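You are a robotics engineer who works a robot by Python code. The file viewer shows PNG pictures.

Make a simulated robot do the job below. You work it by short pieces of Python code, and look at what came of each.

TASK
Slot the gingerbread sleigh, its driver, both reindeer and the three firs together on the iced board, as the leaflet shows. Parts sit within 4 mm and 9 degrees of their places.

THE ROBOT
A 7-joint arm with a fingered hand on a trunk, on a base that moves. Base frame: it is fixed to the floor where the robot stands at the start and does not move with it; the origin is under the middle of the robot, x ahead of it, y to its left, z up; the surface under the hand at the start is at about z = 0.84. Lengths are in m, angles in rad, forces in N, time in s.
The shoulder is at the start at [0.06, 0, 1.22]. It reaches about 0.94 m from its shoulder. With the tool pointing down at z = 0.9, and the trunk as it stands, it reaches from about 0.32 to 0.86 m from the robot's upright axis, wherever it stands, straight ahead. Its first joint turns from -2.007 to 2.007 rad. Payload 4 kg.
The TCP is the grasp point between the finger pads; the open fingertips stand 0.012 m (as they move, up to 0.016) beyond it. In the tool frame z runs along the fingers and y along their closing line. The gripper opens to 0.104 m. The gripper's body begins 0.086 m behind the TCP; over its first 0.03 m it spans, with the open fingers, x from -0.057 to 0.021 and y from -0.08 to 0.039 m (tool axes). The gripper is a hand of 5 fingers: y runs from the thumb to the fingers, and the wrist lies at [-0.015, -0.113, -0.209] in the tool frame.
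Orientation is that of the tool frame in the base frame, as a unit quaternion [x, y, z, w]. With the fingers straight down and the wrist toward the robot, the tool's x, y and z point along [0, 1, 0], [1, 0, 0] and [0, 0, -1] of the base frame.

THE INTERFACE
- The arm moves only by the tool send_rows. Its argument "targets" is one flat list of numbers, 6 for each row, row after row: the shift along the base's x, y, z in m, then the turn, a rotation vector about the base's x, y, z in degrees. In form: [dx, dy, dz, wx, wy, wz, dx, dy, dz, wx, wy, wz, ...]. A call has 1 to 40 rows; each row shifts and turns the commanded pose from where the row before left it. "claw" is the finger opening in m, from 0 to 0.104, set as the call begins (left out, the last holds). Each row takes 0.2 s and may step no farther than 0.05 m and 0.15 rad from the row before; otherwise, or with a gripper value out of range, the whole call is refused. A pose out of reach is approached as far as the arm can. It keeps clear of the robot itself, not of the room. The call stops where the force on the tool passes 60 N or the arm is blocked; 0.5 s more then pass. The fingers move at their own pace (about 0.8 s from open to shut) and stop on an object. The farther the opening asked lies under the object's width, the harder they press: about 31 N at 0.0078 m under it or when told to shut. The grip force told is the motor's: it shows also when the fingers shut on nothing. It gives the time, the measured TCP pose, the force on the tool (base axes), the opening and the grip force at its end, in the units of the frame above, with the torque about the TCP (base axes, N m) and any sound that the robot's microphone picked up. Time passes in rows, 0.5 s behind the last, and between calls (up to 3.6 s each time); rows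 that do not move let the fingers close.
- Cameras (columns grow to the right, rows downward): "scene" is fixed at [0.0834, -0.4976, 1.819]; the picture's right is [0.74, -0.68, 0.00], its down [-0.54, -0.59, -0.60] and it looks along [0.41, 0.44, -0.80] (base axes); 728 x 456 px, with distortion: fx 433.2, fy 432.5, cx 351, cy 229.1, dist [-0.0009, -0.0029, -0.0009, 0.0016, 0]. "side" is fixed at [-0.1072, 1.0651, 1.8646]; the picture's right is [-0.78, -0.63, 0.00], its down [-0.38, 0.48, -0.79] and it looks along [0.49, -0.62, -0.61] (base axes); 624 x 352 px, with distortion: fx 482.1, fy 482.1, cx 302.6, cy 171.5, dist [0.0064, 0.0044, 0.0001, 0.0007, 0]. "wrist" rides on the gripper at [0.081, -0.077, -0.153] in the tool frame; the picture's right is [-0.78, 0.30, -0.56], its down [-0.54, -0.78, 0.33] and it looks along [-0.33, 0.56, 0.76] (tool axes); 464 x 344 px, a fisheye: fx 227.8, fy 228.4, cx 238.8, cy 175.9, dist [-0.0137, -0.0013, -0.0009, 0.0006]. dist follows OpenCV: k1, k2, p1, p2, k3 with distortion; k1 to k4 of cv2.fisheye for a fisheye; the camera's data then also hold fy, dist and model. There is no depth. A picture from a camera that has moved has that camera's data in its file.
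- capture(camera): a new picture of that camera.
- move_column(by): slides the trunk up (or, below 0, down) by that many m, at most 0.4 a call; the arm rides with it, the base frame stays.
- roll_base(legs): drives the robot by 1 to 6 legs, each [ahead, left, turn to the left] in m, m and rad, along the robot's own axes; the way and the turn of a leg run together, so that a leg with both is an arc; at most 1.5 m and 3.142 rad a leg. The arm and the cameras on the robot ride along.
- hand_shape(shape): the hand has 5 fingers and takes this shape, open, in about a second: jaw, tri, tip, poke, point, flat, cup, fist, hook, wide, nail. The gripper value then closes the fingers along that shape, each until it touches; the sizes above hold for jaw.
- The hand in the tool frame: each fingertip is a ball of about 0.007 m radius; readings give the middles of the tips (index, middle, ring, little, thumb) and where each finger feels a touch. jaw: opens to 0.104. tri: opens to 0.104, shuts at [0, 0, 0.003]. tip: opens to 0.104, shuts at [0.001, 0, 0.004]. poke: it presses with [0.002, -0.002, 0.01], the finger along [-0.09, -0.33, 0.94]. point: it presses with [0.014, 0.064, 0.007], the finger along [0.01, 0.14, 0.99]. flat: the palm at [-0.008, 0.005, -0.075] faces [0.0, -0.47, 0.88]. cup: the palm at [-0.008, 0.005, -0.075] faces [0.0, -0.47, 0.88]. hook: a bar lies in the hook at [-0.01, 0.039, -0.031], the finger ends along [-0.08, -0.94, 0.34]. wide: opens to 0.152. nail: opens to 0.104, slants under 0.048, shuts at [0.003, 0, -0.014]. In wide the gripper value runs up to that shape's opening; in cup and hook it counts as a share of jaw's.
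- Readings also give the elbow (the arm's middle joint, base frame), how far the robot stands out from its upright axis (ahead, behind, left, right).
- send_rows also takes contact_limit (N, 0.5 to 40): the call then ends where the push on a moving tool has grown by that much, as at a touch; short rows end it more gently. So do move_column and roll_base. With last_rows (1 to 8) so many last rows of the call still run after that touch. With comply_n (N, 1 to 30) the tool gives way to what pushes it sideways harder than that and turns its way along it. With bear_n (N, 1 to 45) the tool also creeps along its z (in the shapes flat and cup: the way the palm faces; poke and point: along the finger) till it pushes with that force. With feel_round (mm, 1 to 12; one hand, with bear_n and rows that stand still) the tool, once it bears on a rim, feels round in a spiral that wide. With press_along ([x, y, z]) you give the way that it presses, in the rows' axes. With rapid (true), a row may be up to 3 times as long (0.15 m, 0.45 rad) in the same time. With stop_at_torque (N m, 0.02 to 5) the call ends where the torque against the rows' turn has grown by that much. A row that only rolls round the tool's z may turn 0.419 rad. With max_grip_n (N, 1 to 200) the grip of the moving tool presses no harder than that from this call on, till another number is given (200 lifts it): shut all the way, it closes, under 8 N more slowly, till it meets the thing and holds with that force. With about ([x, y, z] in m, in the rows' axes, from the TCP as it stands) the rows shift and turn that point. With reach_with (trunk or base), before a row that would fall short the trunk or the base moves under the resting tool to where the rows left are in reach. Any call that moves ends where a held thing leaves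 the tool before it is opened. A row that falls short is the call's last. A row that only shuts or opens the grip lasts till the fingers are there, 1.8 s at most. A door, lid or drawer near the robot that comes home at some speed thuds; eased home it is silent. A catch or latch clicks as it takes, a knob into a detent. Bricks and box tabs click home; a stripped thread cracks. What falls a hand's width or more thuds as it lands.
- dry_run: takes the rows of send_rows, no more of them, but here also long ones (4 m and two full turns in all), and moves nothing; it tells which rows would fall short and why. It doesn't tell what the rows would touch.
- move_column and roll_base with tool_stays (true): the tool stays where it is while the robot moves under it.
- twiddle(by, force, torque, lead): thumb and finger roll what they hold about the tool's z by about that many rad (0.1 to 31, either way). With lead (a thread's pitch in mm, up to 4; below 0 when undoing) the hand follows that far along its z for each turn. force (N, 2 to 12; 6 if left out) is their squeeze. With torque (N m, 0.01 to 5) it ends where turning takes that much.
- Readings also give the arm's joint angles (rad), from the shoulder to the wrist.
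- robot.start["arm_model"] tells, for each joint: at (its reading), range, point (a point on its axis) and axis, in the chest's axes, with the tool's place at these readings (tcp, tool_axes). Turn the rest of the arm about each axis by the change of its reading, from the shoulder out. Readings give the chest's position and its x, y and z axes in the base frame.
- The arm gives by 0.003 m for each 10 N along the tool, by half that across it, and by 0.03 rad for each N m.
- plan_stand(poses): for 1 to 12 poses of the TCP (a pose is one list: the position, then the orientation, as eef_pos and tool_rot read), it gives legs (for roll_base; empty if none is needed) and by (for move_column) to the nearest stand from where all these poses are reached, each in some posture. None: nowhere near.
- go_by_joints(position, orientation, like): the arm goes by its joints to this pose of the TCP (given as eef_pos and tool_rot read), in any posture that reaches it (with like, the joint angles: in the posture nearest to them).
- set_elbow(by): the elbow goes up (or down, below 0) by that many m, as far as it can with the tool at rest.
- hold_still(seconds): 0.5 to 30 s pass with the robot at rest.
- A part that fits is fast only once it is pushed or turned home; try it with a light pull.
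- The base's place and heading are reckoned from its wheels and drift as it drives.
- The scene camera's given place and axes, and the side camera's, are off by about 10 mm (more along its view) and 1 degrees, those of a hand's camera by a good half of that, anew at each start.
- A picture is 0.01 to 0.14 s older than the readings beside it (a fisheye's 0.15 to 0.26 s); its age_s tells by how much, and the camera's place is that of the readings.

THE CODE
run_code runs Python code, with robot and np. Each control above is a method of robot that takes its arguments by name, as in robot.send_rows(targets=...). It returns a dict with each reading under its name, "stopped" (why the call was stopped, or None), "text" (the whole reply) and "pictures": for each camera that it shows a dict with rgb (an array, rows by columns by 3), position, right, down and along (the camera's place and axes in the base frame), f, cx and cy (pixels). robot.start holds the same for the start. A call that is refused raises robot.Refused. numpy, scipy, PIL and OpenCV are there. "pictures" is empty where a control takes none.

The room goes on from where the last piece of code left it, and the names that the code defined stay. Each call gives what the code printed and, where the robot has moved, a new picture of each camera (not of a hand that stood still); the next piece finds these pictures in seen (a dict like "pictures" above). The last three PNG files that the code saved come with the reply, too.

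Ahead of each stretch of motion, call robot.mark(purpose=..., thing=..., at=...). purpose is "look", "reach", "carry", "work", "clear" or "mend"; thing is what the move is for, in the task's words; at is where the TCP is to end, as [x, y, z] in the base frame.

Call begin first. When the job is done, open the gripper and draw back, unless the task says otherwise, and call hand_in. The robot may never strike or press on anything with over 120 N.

Request:
begin()

```text
The code runs in /workdir/runs/start0.
clock: 0.0
eef_pos: [0.48, -0.0185, 1.1258]
tool_rot: [0.707, 0.707, 0.0, 0.0]
ft_force: [-0.1, 0.5, 0.0]
ft_torque: [0.0, -0.01, 0.0]
finger_gap: 0.1034
grip_force: 0.1
shape: jaw
fingertips: [[0.0055, 0.0577, 0.0034], [-0.0111, 0.0592, 0.0033], [-0.0275, 0.0597, 0.0004], [-0.0434, 0.0567, -0.0186], [-0.0004, -0.0596, 0.0016]]
joint angles: [0.475, 0.14, 0.384, 2.166, 0.07, 0.204, -0.175]
elbow: [0.1024, -0.0234, 1.5683]
trunk travel left (down, up): [-0.8, 0.19]
robot x, y, heading: [-0.0015, 0.0006, 0.001]
stands out: [0.556, 0.276, 0.276, 0.276]
chest position: [0.0012, 0.0014, 1.2199]
chest axes: [[1.0, 0.0, -0.0009], [0.0, 1.0, -0.0005], [0.0009, 0.0005, 1.0]]
at 0 s; pictures: scene, wrist, side
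```

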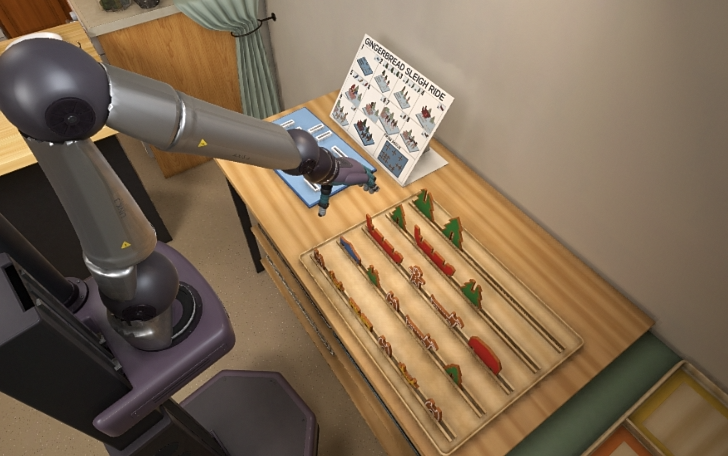

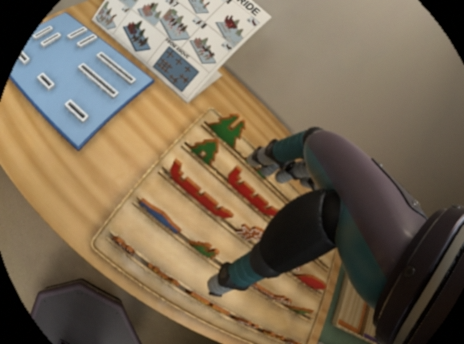

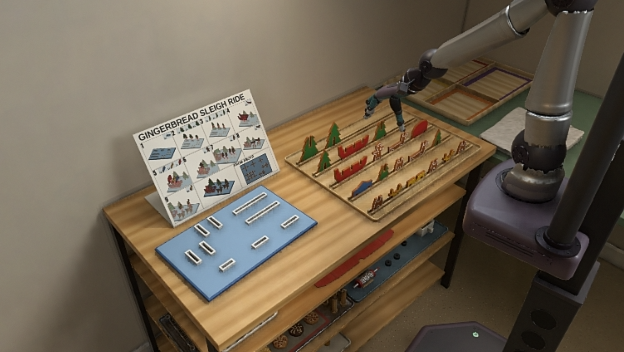

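```python
import cv2, json
from PIL import Image
print(robot.start.keys())
print(robot.start['text'])
print(robot.start['arm_model'])
P=robot.start['pictures']
for k,v in P.items():
    print(k,{a:(b if a!='rgb' else b.shape) for a,b in v.items()})
def crop(img,box,s,name,interp=cv2.INTER_CUBIC):
    x0,y0,x1,y1=box
    c=cv2.resize(img[y0:y1,x0:x1],None,fx=s,fy=s,interpolation=interp)
    Image.fromarray(c).save(name)
crop(P['scene']['rgb'],(320,25,470,195),6,'a.png')
crop(P['side']['rgb'],(125,80,295,235),6,'b.png')
crop(P['scene']['rgb'],(290,175,600,456),4,'c.png')
```

```text
dict_keys(['stopped', 'text', 'clock', 'eef_pos', 'tool_rot', 'ft_force', 'ft_torque', 'finger_gap', 'grip_force', 'shape', 'fingertips', 'joint angles', 'elbow', 'trunk travel left (down, up)', 'robot x, y, heading', 'stands out', 'chest position', 'chest axes', 'pictures', 'arm_model'])
clock: 0.0
eef_pos: [0.48, -0.0185, 1.1258]
tool_rot: [0.707, 0.707, 0.0, 0.0]
ft_force: [-0.1, 0.5, 0.0]
ft_torque: [0.0, -0.01, 0.0]
finger_gap: 0.1034
grip_force: 0.1
shape: jaw
fingertips: [[0.0055, 0.0577, 0.0034], [-0.0111, 0.0592, 0.0033], [-0.0275, 0.0597, 0.0004], [-0.0434, 0.0567, -0.0186], [-0.0004, -0.0596, 0.0016]]
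joint angles: [0.475, 0.14, 0.384, 2.166, 0.07, 0.204, -0.175]
elbow: [0.1024, -0.0234, 1.5683]
trunk travel left (down, up): [-0.8, 0.19]
robot x, y, heading: [-0.0015, 0.0006, 0.001]
stands out: [0.556, 0.276, 0.276, 0.276]
chest position: [0.0012, 0.0014, 1.2199]
chest axes: [[1.0, 0.0, -0.0009], [0.0, 1.0, -0.0005], [0.0009, 0.0005, 1.0]]
{'at': [0.47438, 0.14015, 0.38467, 2.1656, 0.06999, 0.20403, -0.17453], 'range': [[-1.95477, 1.95477], [-0.31416, 2.70526], [-2.56563, 2.56563], [0.03491, 2.6529], [-2.86234, 2.86234], [-2.00713, 2.00713], [-3.00197, 3.00197]], 'point': [[0.059, -0.0006, -0.0998], [0.0589, -0.0006, 0.0002], [0.0719, -0.0074, 0.1041], [0.1021, -0.0231, 0.3468], [0.186, -0.027, 0.2727], [0.3643, -0.0352, 0.1153], [0.4065, -0.0352, 0.0594]], 'axis': [[0.0009, 0.0005, -1.0], [0.4567, 0.8896, 0.0008], [0.1234, -0.0643, 0.9903], [0.0928, 0.9943, 0.053], [0.7492, -0.0347, -0.6614], [0.1385, 0.9848, 0.1052], [0.6025, 0.0006, -0.7981]], 'slides': [False, False, False, False, False, False, False], 'tcp': [0.478, -0.0201, -0.0939], 'tool_axes': [[-0.0002, 1.0, 0.0006], [1.0, 0.0002, 0.0009], [0.0009, 0.0006, -1.0]]}
scene {'position': array([ 0.0834, -0.4976,  1.819 ]), 'right': array([ 0.7353, -0.6777,  0.    ]), 'down': array([-0.5413, -0.5873, -0.6018]), 'along': array([ 0.4078,  0.4425, -0.7987]), 'f': 433.2, 'cx': 351.0, 'cy': 229.1, 'fy': 432.5, 'dist': array([-0.0009, -0.0029, -0.0009,  0.0016,  0.    ]), 'model': 'radial', 'age_s': 0.084, 'rgb': (456, 728, 3)}
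wrist {'position': array([0.4021, 0.0617, 1.2793]), 'right': array([ 0.2971, -0.7759,  0.5565]), 'down': array([-0.7777, -0.5348, -0.3305]), 'along': array([ 0.5541, -0.3346, -0.7623]), 'f': 227.8, 'cx': 238.8, 'cy': 175.9, 'fy': 228.4, 'dist': array([-0.0137, -0.0013, -0.0009,  0.0006]), 'model': 'fisheye', 'age_s': 0.227, 'rgb': (344, 464, 3)}
side {'position': array([-0.1072,  1.0651,  1.8646]), 'right': array([-0.7794, -0.6265,  0.    ]), 'down': array([-0.3843,  0.478 , -0.7898]), 'along': array([ 0.4948, -0.6156, -0.6134]), 'f': 482.1, 'cx': 302.6, 'cy': 171.5, 'fy': 482.1, 'dist': array([0.0064, 0.0044, 0.0001, 0.0007, 0.    ]), 'model': 'radial', 'age_s': 0.105, 'rgb': (352, 624, 3)}
at 0 s; pictures: a.png, b.png, c.png
```

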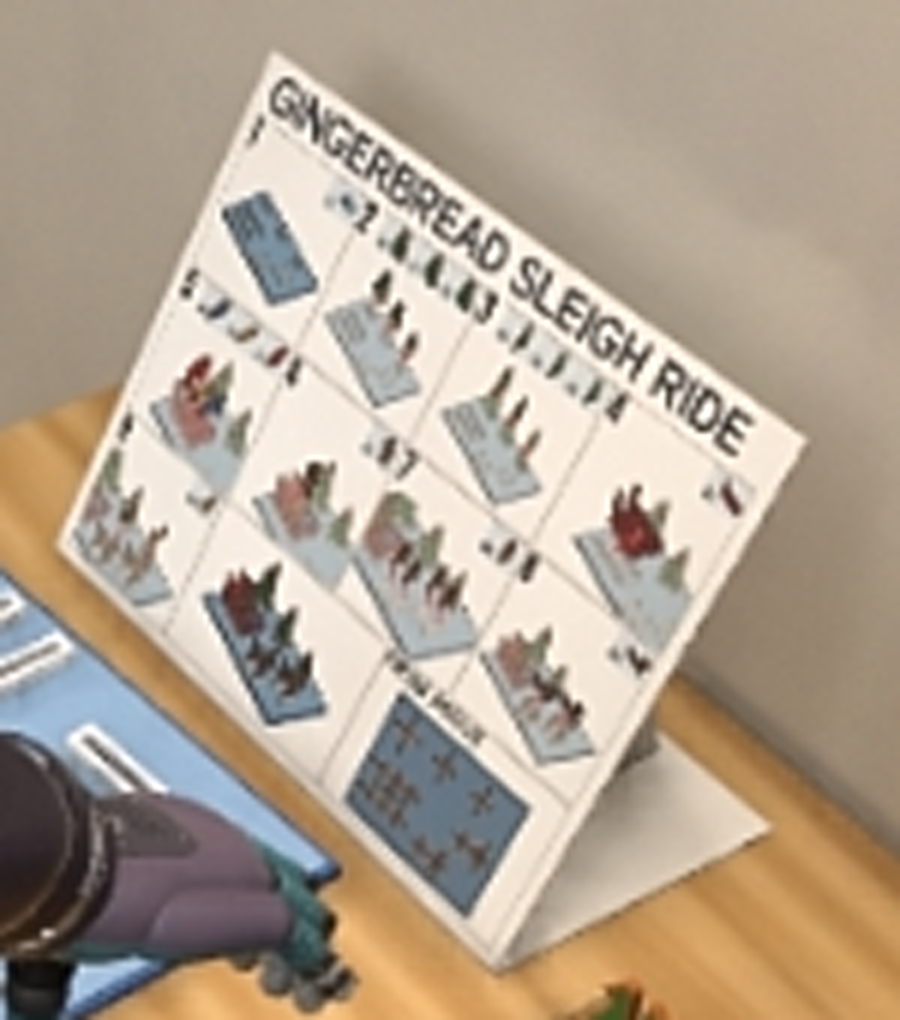

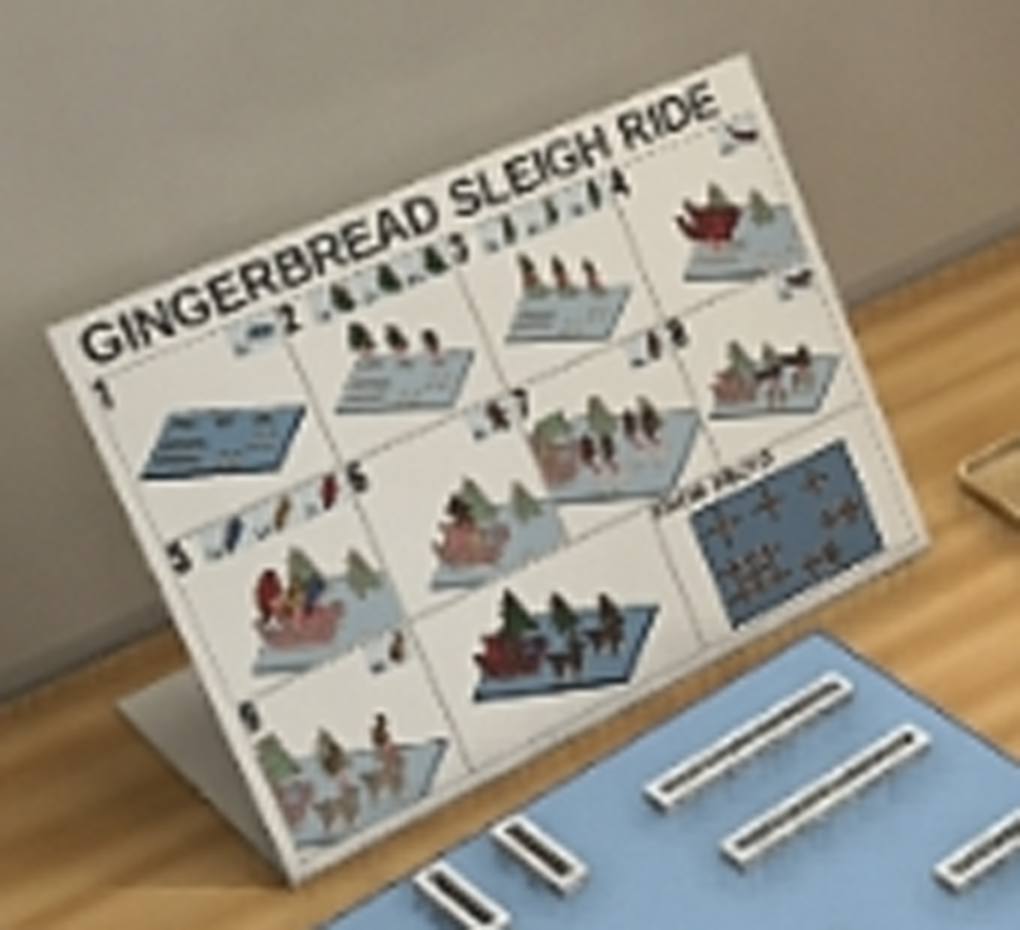

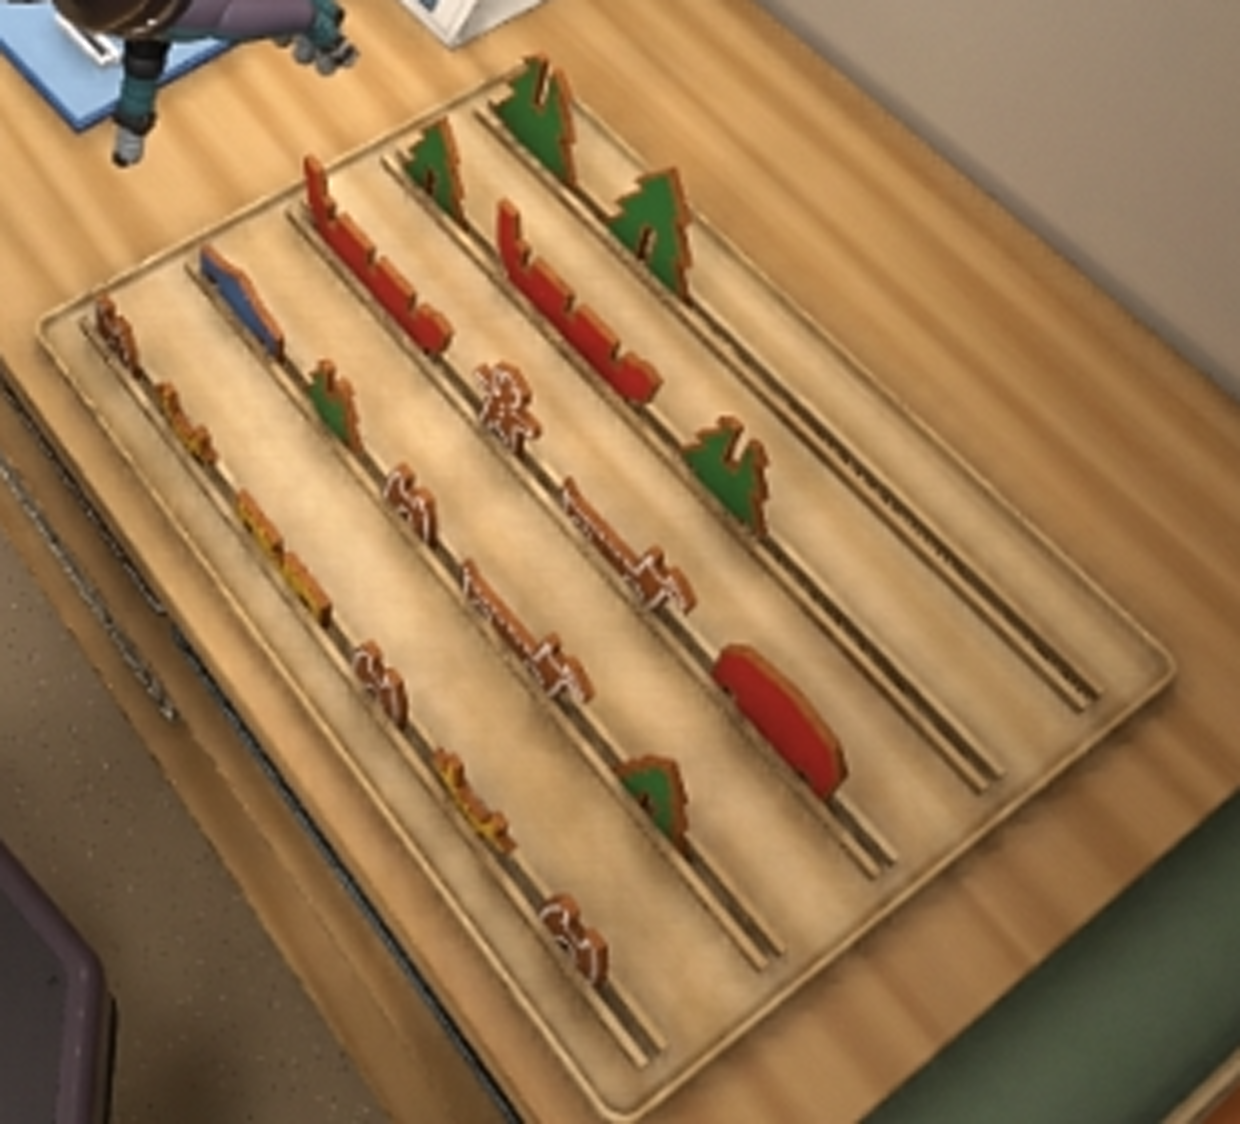

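```python
from scipy.spatial.transform import Rotation as Rot
from scipy.optimize import least_squares
def avgcap(cam,n=8):
    ims=[];p=None
    for i in range(n):
        r=robot.capture(camera=cam)
        p=r['pictures'][cam]; ims.append(p['rgb'].astype(np.float32))
    p=dict(p); p['raw']=ims; p['rgb']=np.clip(np.mean(ims,0),0,255).round().astype(np.uint8)
    return p
S0={c:avgcap(c) for c in ['scene','side','wrist']}
for c in S0:
    print(c,np.std(S0[c]['raw'],0).mean())
crop(S0['side']['rgb'],(275,95,505,230),6,'a.png',cv2.INTER_LANCZOS4)
crop(S0['side']['rgb'],(145,175,325,310),7,'b.png',cv2.INTER_LANCZOS4)
crop(S0['wrist']['rgb'],(0,0,464,344),3,'c.png',cv2.INTER_LANCZOS4)
r=robot.capture(camera='side');print(r['text'])
```

```text
scene 0.6978171
side 0.69059795
wrist 3.9384935
taken
at 0 s; pictures: a.png, b.png, c.png
```

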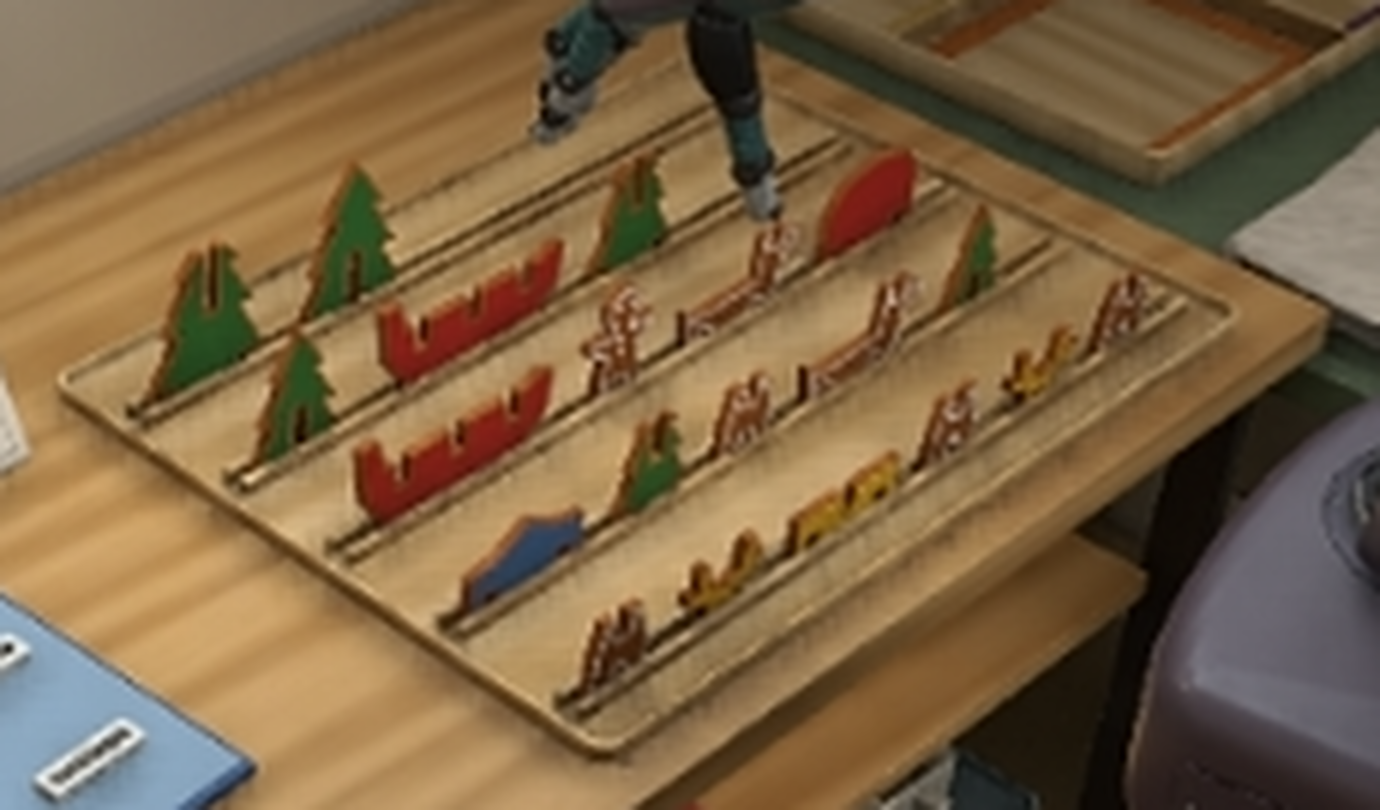

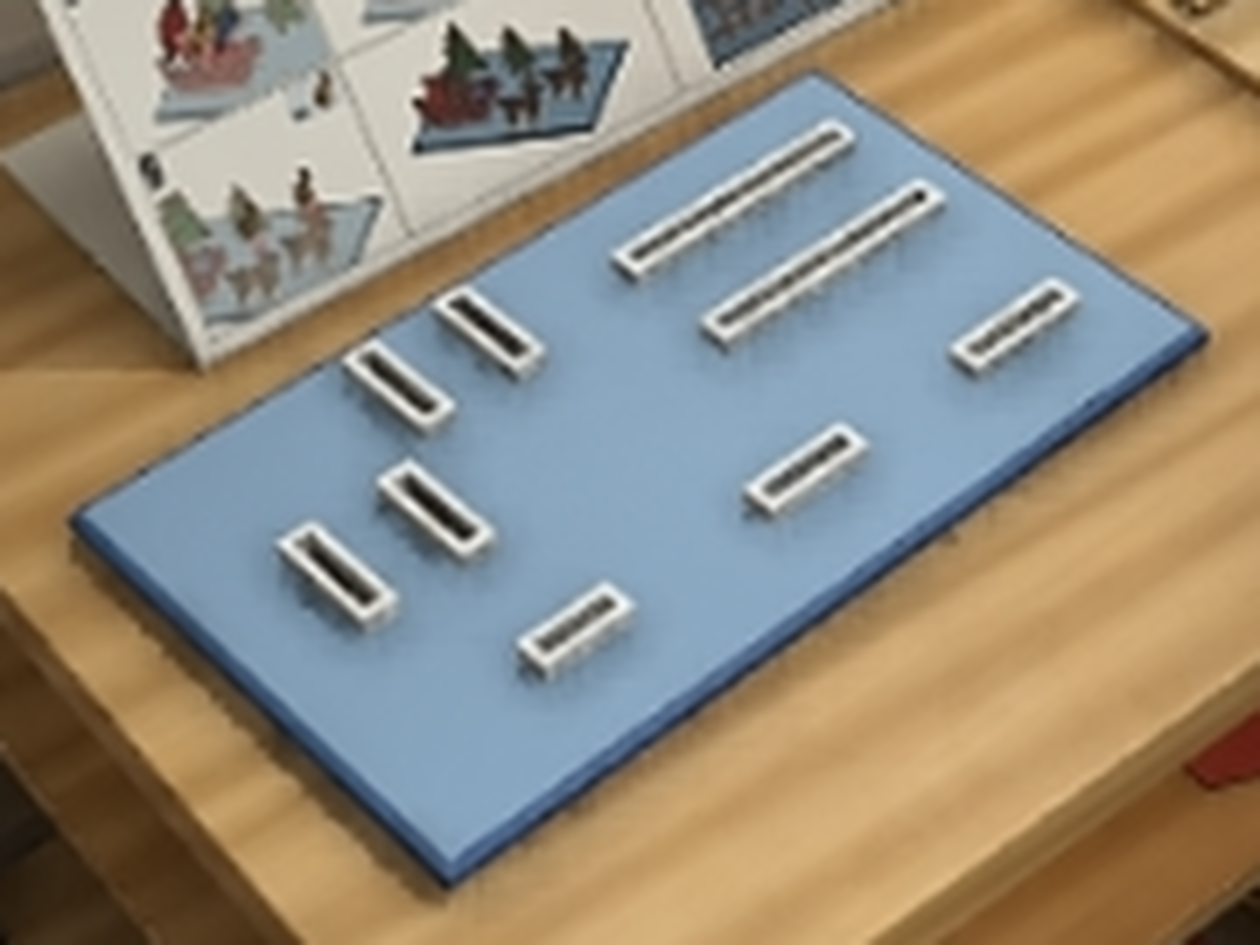

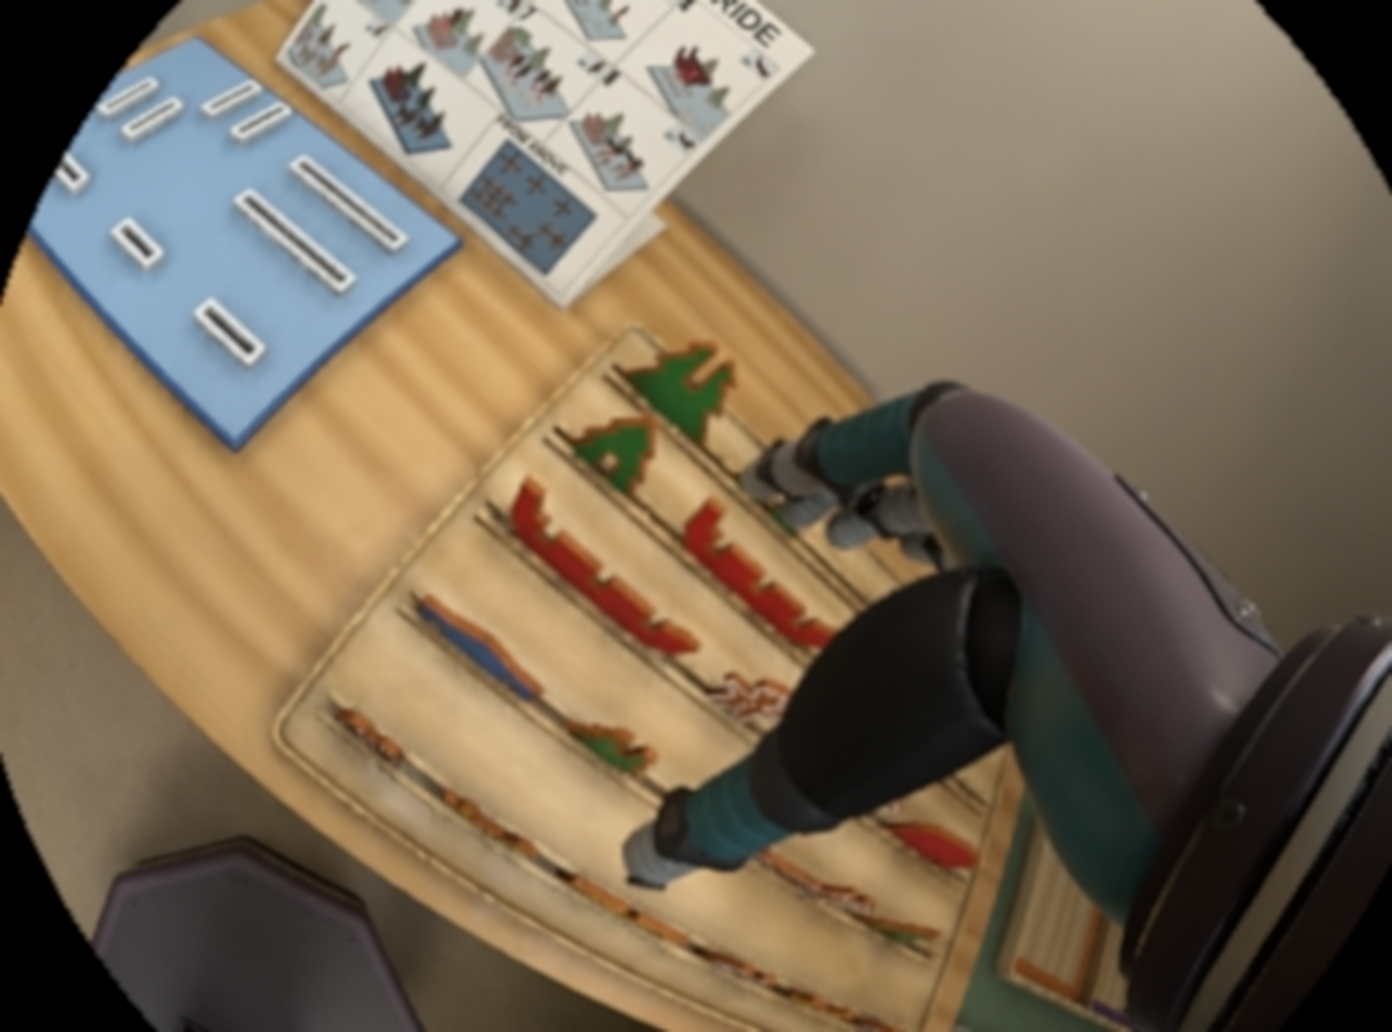

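```python
def camR(c): 
    M=np.stack([c['right'],c['down'],c['along']],1).astype(float)
    u,_,vt=np.linalg.svd(M); return u@vt
def proj(c,X):
    X=np.asarray(X,float); sh=X.shape[:-1]
    Y=(X.reshape(-1,3)-c['position'])@camR(c)
    d=c['dist']
    if c['model']=='fisheye':
        r=np.hypot(Y[:,0],Y[:,1])+1e-12; th=np.arctan2(r,Y[:,2])
        td=th*(1+d[0]*th**2+d[1]*th**4+d[2]*th**6+d[3]*th**8)
        x=Y[:,0]/r*td;y=Y[:,1]/r*td
    else:
        a=Y[:,0]/Y[:,2];b=Y[:,1]/Y[:,2];r2=a*a+b*b
        k=1+d[0]*r2+d[1]*r2**2+d[4]*r2**3
        x=a*k+2*d[2]*a*b+d[3]*(r2+2*a*a);y=b*k+d[2]*(r2+2*b*b)+2*d[3]*a*b
    return np.stack([c['f']*x+c['cx'],c['fy']*y+c['cy']],-1).reshape(*sh,2)
def ray(c,uv):
    uv=np.asarray(uv,float).reshape(-1,2)
    x=(uv[:,0]-c['cx'])/c['f'];y=(uv[:,1]-c['cy'])/c['fy'];d=c['dist']
    if c['model']=='fisheye':
        td=np.hypot(x,y)+1e-12;th=td.copy()
        for i in range(20): th=td/(1+d[0]*th**2+d[1]*th**4+d[2]*th**6+d[3]*th**8)
        v=np.stack([x/td*np.sin(th),y/td*np.sin(th),np.cos(th)],1)
    else:
        a=x.copy();b=y.copy()
        for i in range(20):
            r2=a*a+b*b;k=1+d[0]*r2+d[1]*r2**2+d[4]*r2**3
            a,b=(x-2*d[2]*a*b-d[3]*(r2+2*a*a))/k,(y-d[2]*(r2+2*b*b)-2*d[3]*a*b)/k
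        v=np.stack([a,b,np.ones_like(a)],1);v/=np.linalg.norm(v,axis=1)[:,None]
    return v@camR(c).T
def onplane(c,uv,n,d):
    v=ray(c,uv);n=np.array(n,float);t=(d-c['position']@n)/(v@n)
    return c['position']+v*t[:,None]
def onz(c,uv,z): return onplane(c,uv,[0,0,1],z)
def tri(obs):
    A=np.zeros((3,3));b=np.zeros(3)
    for c,uv in obs:
        v=ray(c,uv)[0];M=np.eye(3)-np.outer(v,v);A+=M;b+=M@c['position']
    X=np.linalg.solve(A,b);return X,[np.round(proj(c,X)-uv,1) for c,uv in obs]
def rect(c,o,u,v,w,h,res,interp=cv2.INTER_CUBIC):
    # o top-left point, u right, v down
    i,j=np.meshgrid(np.arange(int(round(w/res))),np.arange(int(round(h/res))))
    X=np.array(o)+i[...,None]*res*np.array(u)+j[...,None]*res*np.array(v)
    m=proj(c,X).astype(np.float32)
    return cv2.remap(c['rgb'],m[...,0],m[...,1],interp)
def save(im,n): Image.fromarray(im).save(n)
def uncrop(p,box,s): return (np.array(p,float)+.5)/s-.5+np.array(box[:2])
sc=uncrop([[272,50],[808,438],[497,968],[57,545]],(320,25),6)
sd=uncrop([[46,325],[746,52],[931,548],[293,886]],(125,80),6)
LF=[]
for a,b in zip(sc,sd):
    X,e=tri([(S0['scene'],a),(S0['side'],b)]);LF.append(X);print(X.round(4),e)
def hom(img,pts,W=1500,H=1100):
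    M=cv2.getPerspectiveTransform(np.float32(pts),np.float32([[0,0],[W,0],[W,H],[0,H]]))
    return cv2.warpPerspective(img,M,(W,H),flags=cv2.INTER_LANCZOS4)
save(hom(S0['scene']['rgb'],sc),'a.png');save(hom(S0['side']['rgb'],sd),'b.png')
save(np.vstack([rect(S0[k],[0.95,0.65,0.845],[0,-1,0],[-1,0,0],1.25,0.6,0.001) for k in ['scene','side']]),'c.png')
```

```text
[1.022  0.4564 1.0877] [array([-0.1,  0.4]), array([-0.2, -0.3])]
[0.9541 0.0404 1.092 ] [array([-1.3,  2.4]), array([-1.1, -1.8])]
[0.8096 0.0643 0.8251] [array([-1.8,  2.8]), array([-1.9, -2.2])]
[0.876  0.4823 0.8208] [array([-0.7,  1.2]), array([-1. , -1.2])]
at 0 s; pictures: a.png, b.png, c.png
```

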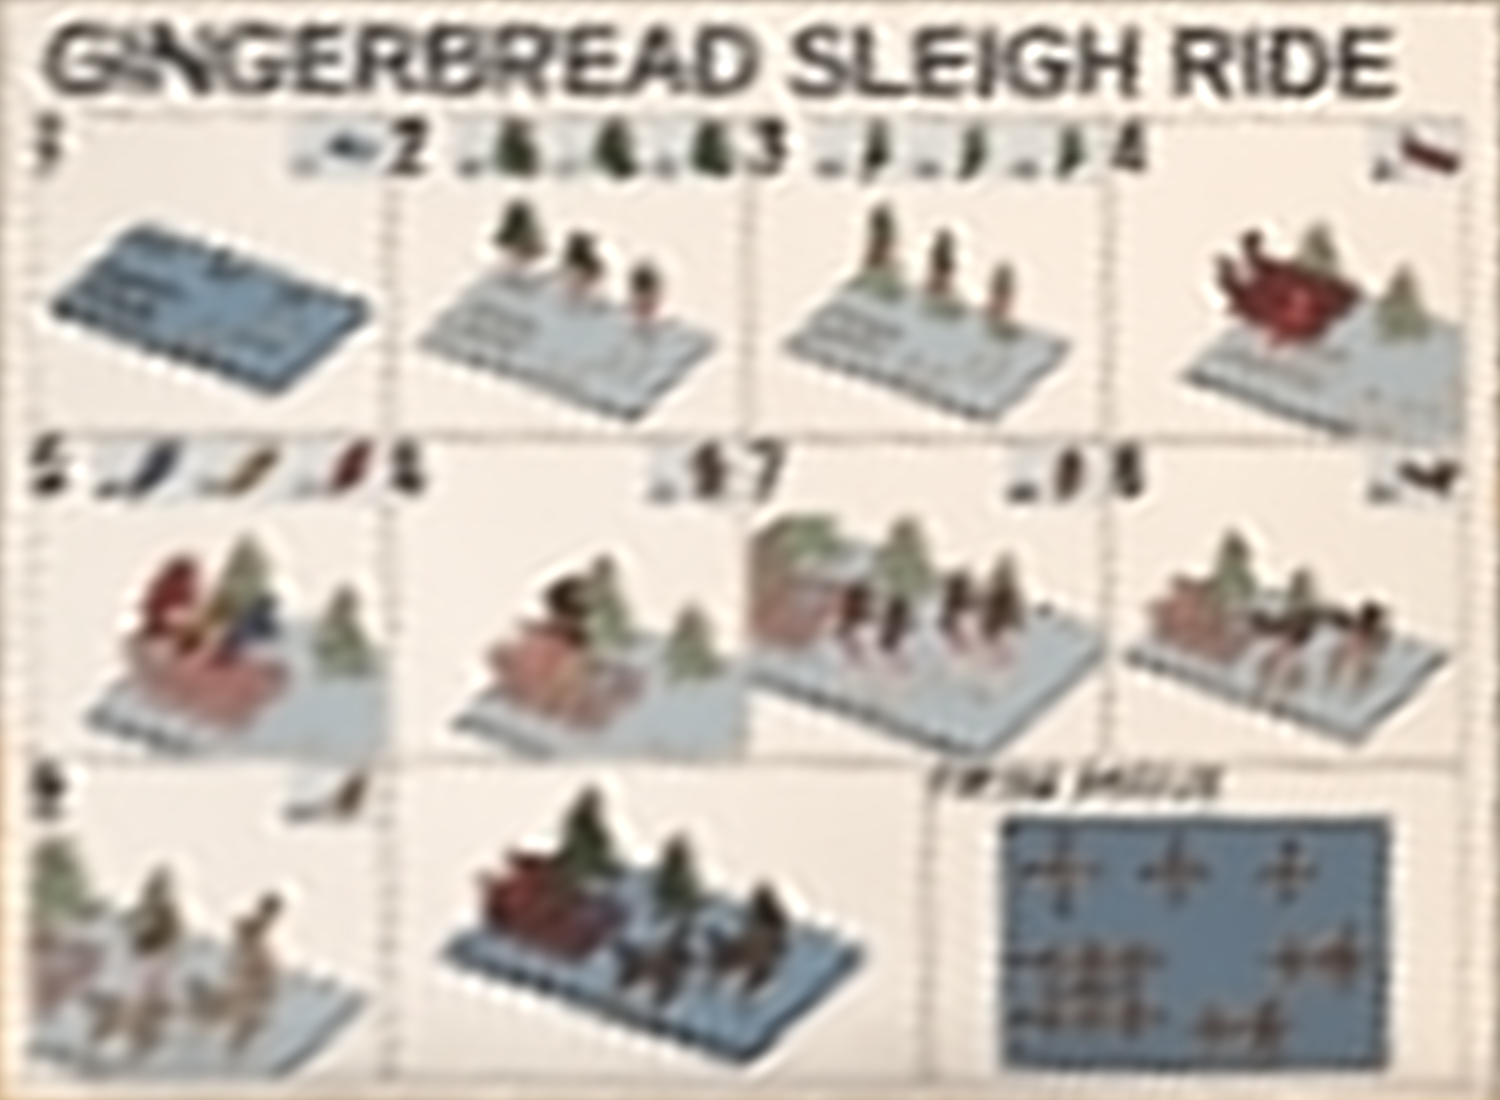

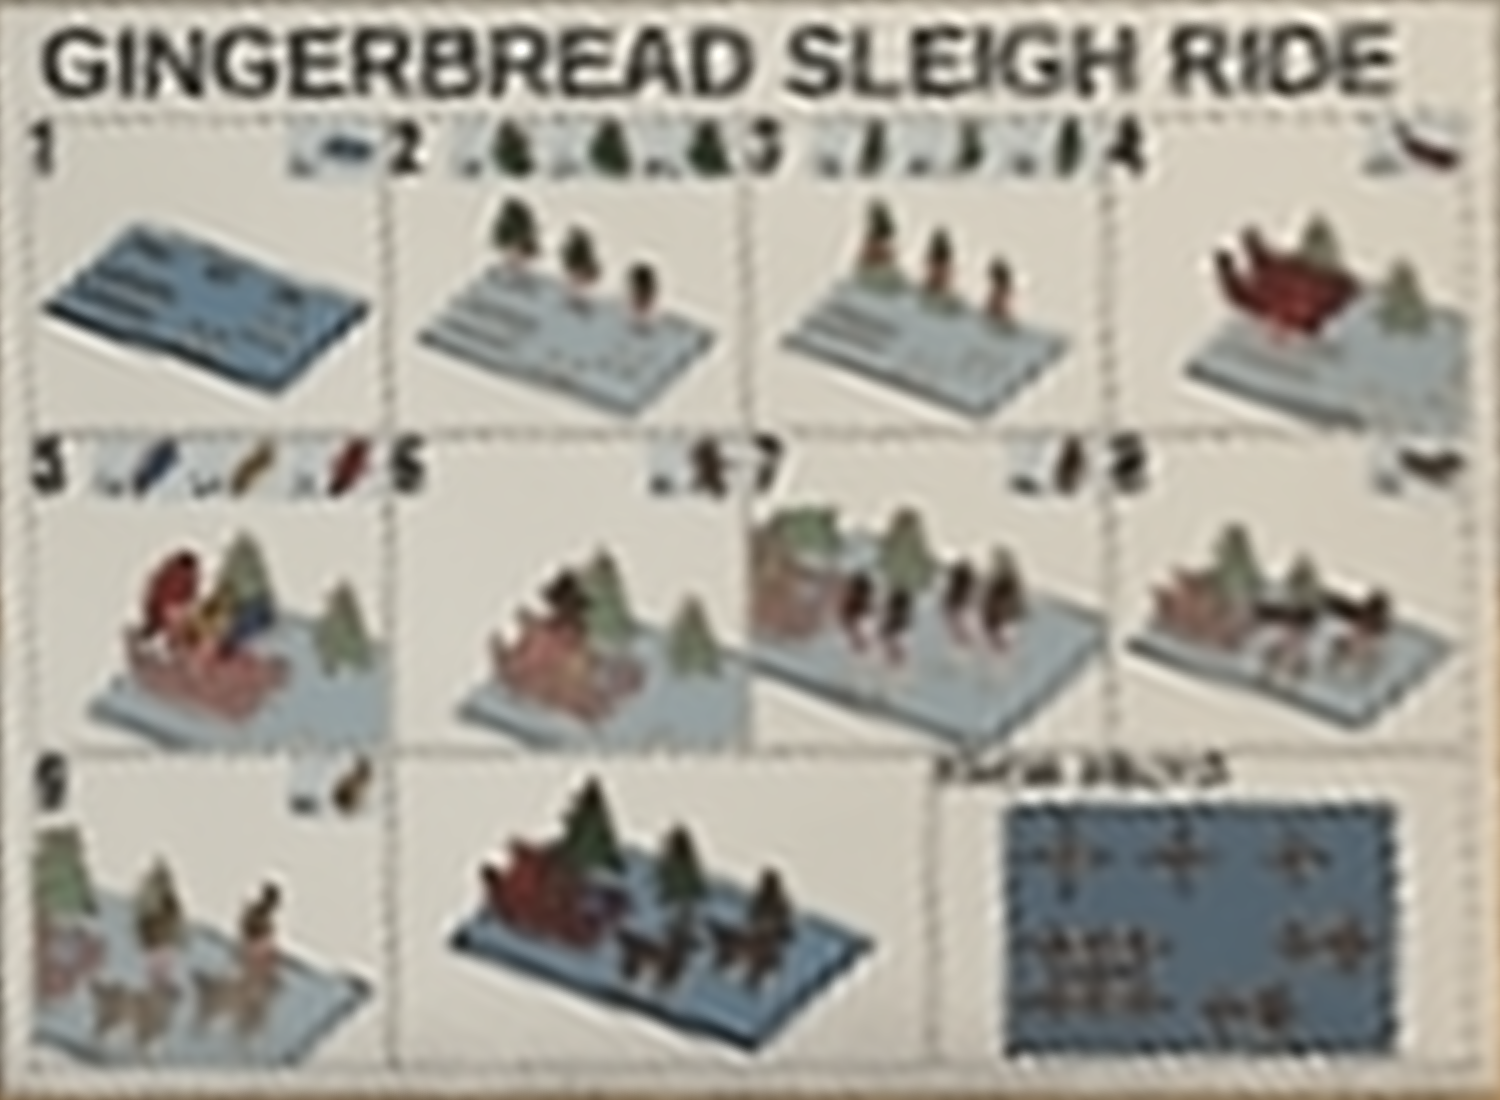

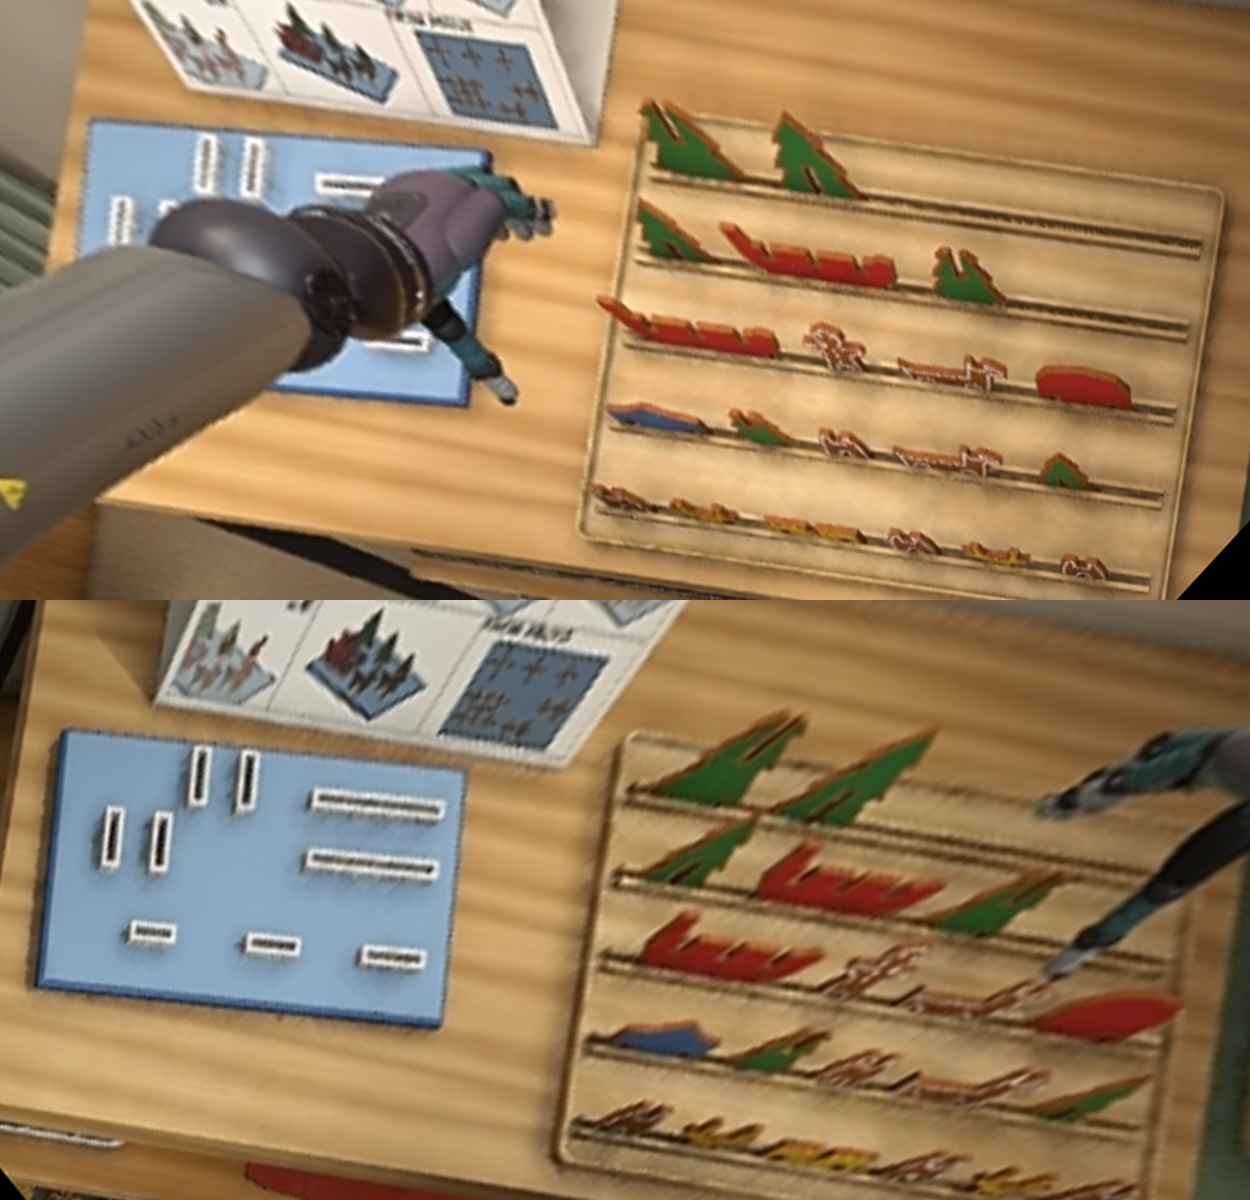

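```python
import time
import os; print(os.cpu_count())
AM=robot.start['arm_model']
q0=np.array(AM['at']);AX=np.array(AM['axis']);AX/=np.linalg.norm(AX,axis=1)[:,None];PT=np.array(AM['point']);RG=np.array(AM['range'])
T0=np.array(AM['tool_axes']).T
def fk(q,full=False):
    R=np.eye(3);t=np.zeros(3);pts=[]
    for i in range(7):
        pts.append(R@PT[i]+t)
        Ri=Rot.from_rotvec(AX[i]*(q[i]-q0[i])).as_matrix()
        t=R@(PT[i]-Ri@PT[i])+t;R=R@Ri
    p=R@np.array(AM['tcp'])+t
    return (p,R@T0,np.array(pts)) if full else (p,R@T0)
print(np.linalg.norm(PT[3]-PT[1]),np.linalg.norm(PT[5]-PT[3]))
R0=np.array([[0,1,0],[1,0,0],[0,0,-1.]])
def Ryaw(deg,lean=0): return Rot.from_euler('z',deg,degrees=True).as_matrix()@R0@Rot.from_euler('y',lean,degrees=True).as_matrix()
def quat(R): return Rot.from_matrix(R).as_quat()
def pose(p,yaw,lean=0): return list(map(float,p))+list(map(float,quat(Ryaw(yaw,lean))))
# rough places
for name,ps in {
 'rev sleigh row4':[pose([.68,-.17,.88],172)],
 'rev sleigh row3':[pose([.61,-.06,.88],172)],
 'rev deer row3':[pose([.575,-.30,.87],172)],
 'rev deer row2':[pose([.49,-.30,.87],172)],
 'leg far':[pose([.78,.45,.88],85),pose([.72,.535,.88],85)],
 'fir':[pose([.77,-.04,.92],-8),pose([.76,-.17,.92],-8),pose([.60,.26,.92],-5),pose([.62,.50,.92],-5),pose([.62,.5,.92],85),pose([.37,-.44,.87],-8)],
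 'all':[pose([.68,-.17,.88],172),pose([.575,-.30,.87],172),pose([.78,.45,.88],85),pose([.72,.535,.88],85),pose([.37,-.44,.87],-8),pose([.43,.01,.87],-8),pose([.76,-.17,.92],-8)]}.items():
    try:
        r=robot.plan_stand(poses=ps);print(name,r['text'])
    except Exception as e: print(name,e)
crop(S0['side']['rgb'],(150,150,624,352),3,'a.png')
crop(S0['scene']['rgb'],(60,150,460,456),3,'b.png')
```

```text
2
0.35000578566646584 0.3499821424015802
rev sleigh row4 legs: [[0.075, -0.15, 0.0]]
by: -0.1
rev sleigh row3 legs: [[0.15, 0.15, 0.0]]
by: -0.1
rev deer row3 legs: [[0.075, -0.225, 0.0]]
by: -0.1
rev deer row2 legs: [[0.075, -0.075, 0.0]]
by: 0.0
leg far legs: [[0.15, 0.225, 0.0]]
by: -0.1
fir legs: [[0.075, 0.075, 0.0]]
by: -0.1
all legs: None
by: None
at 0 s; pictures: scene, wrist, side, a.png, b.png
```

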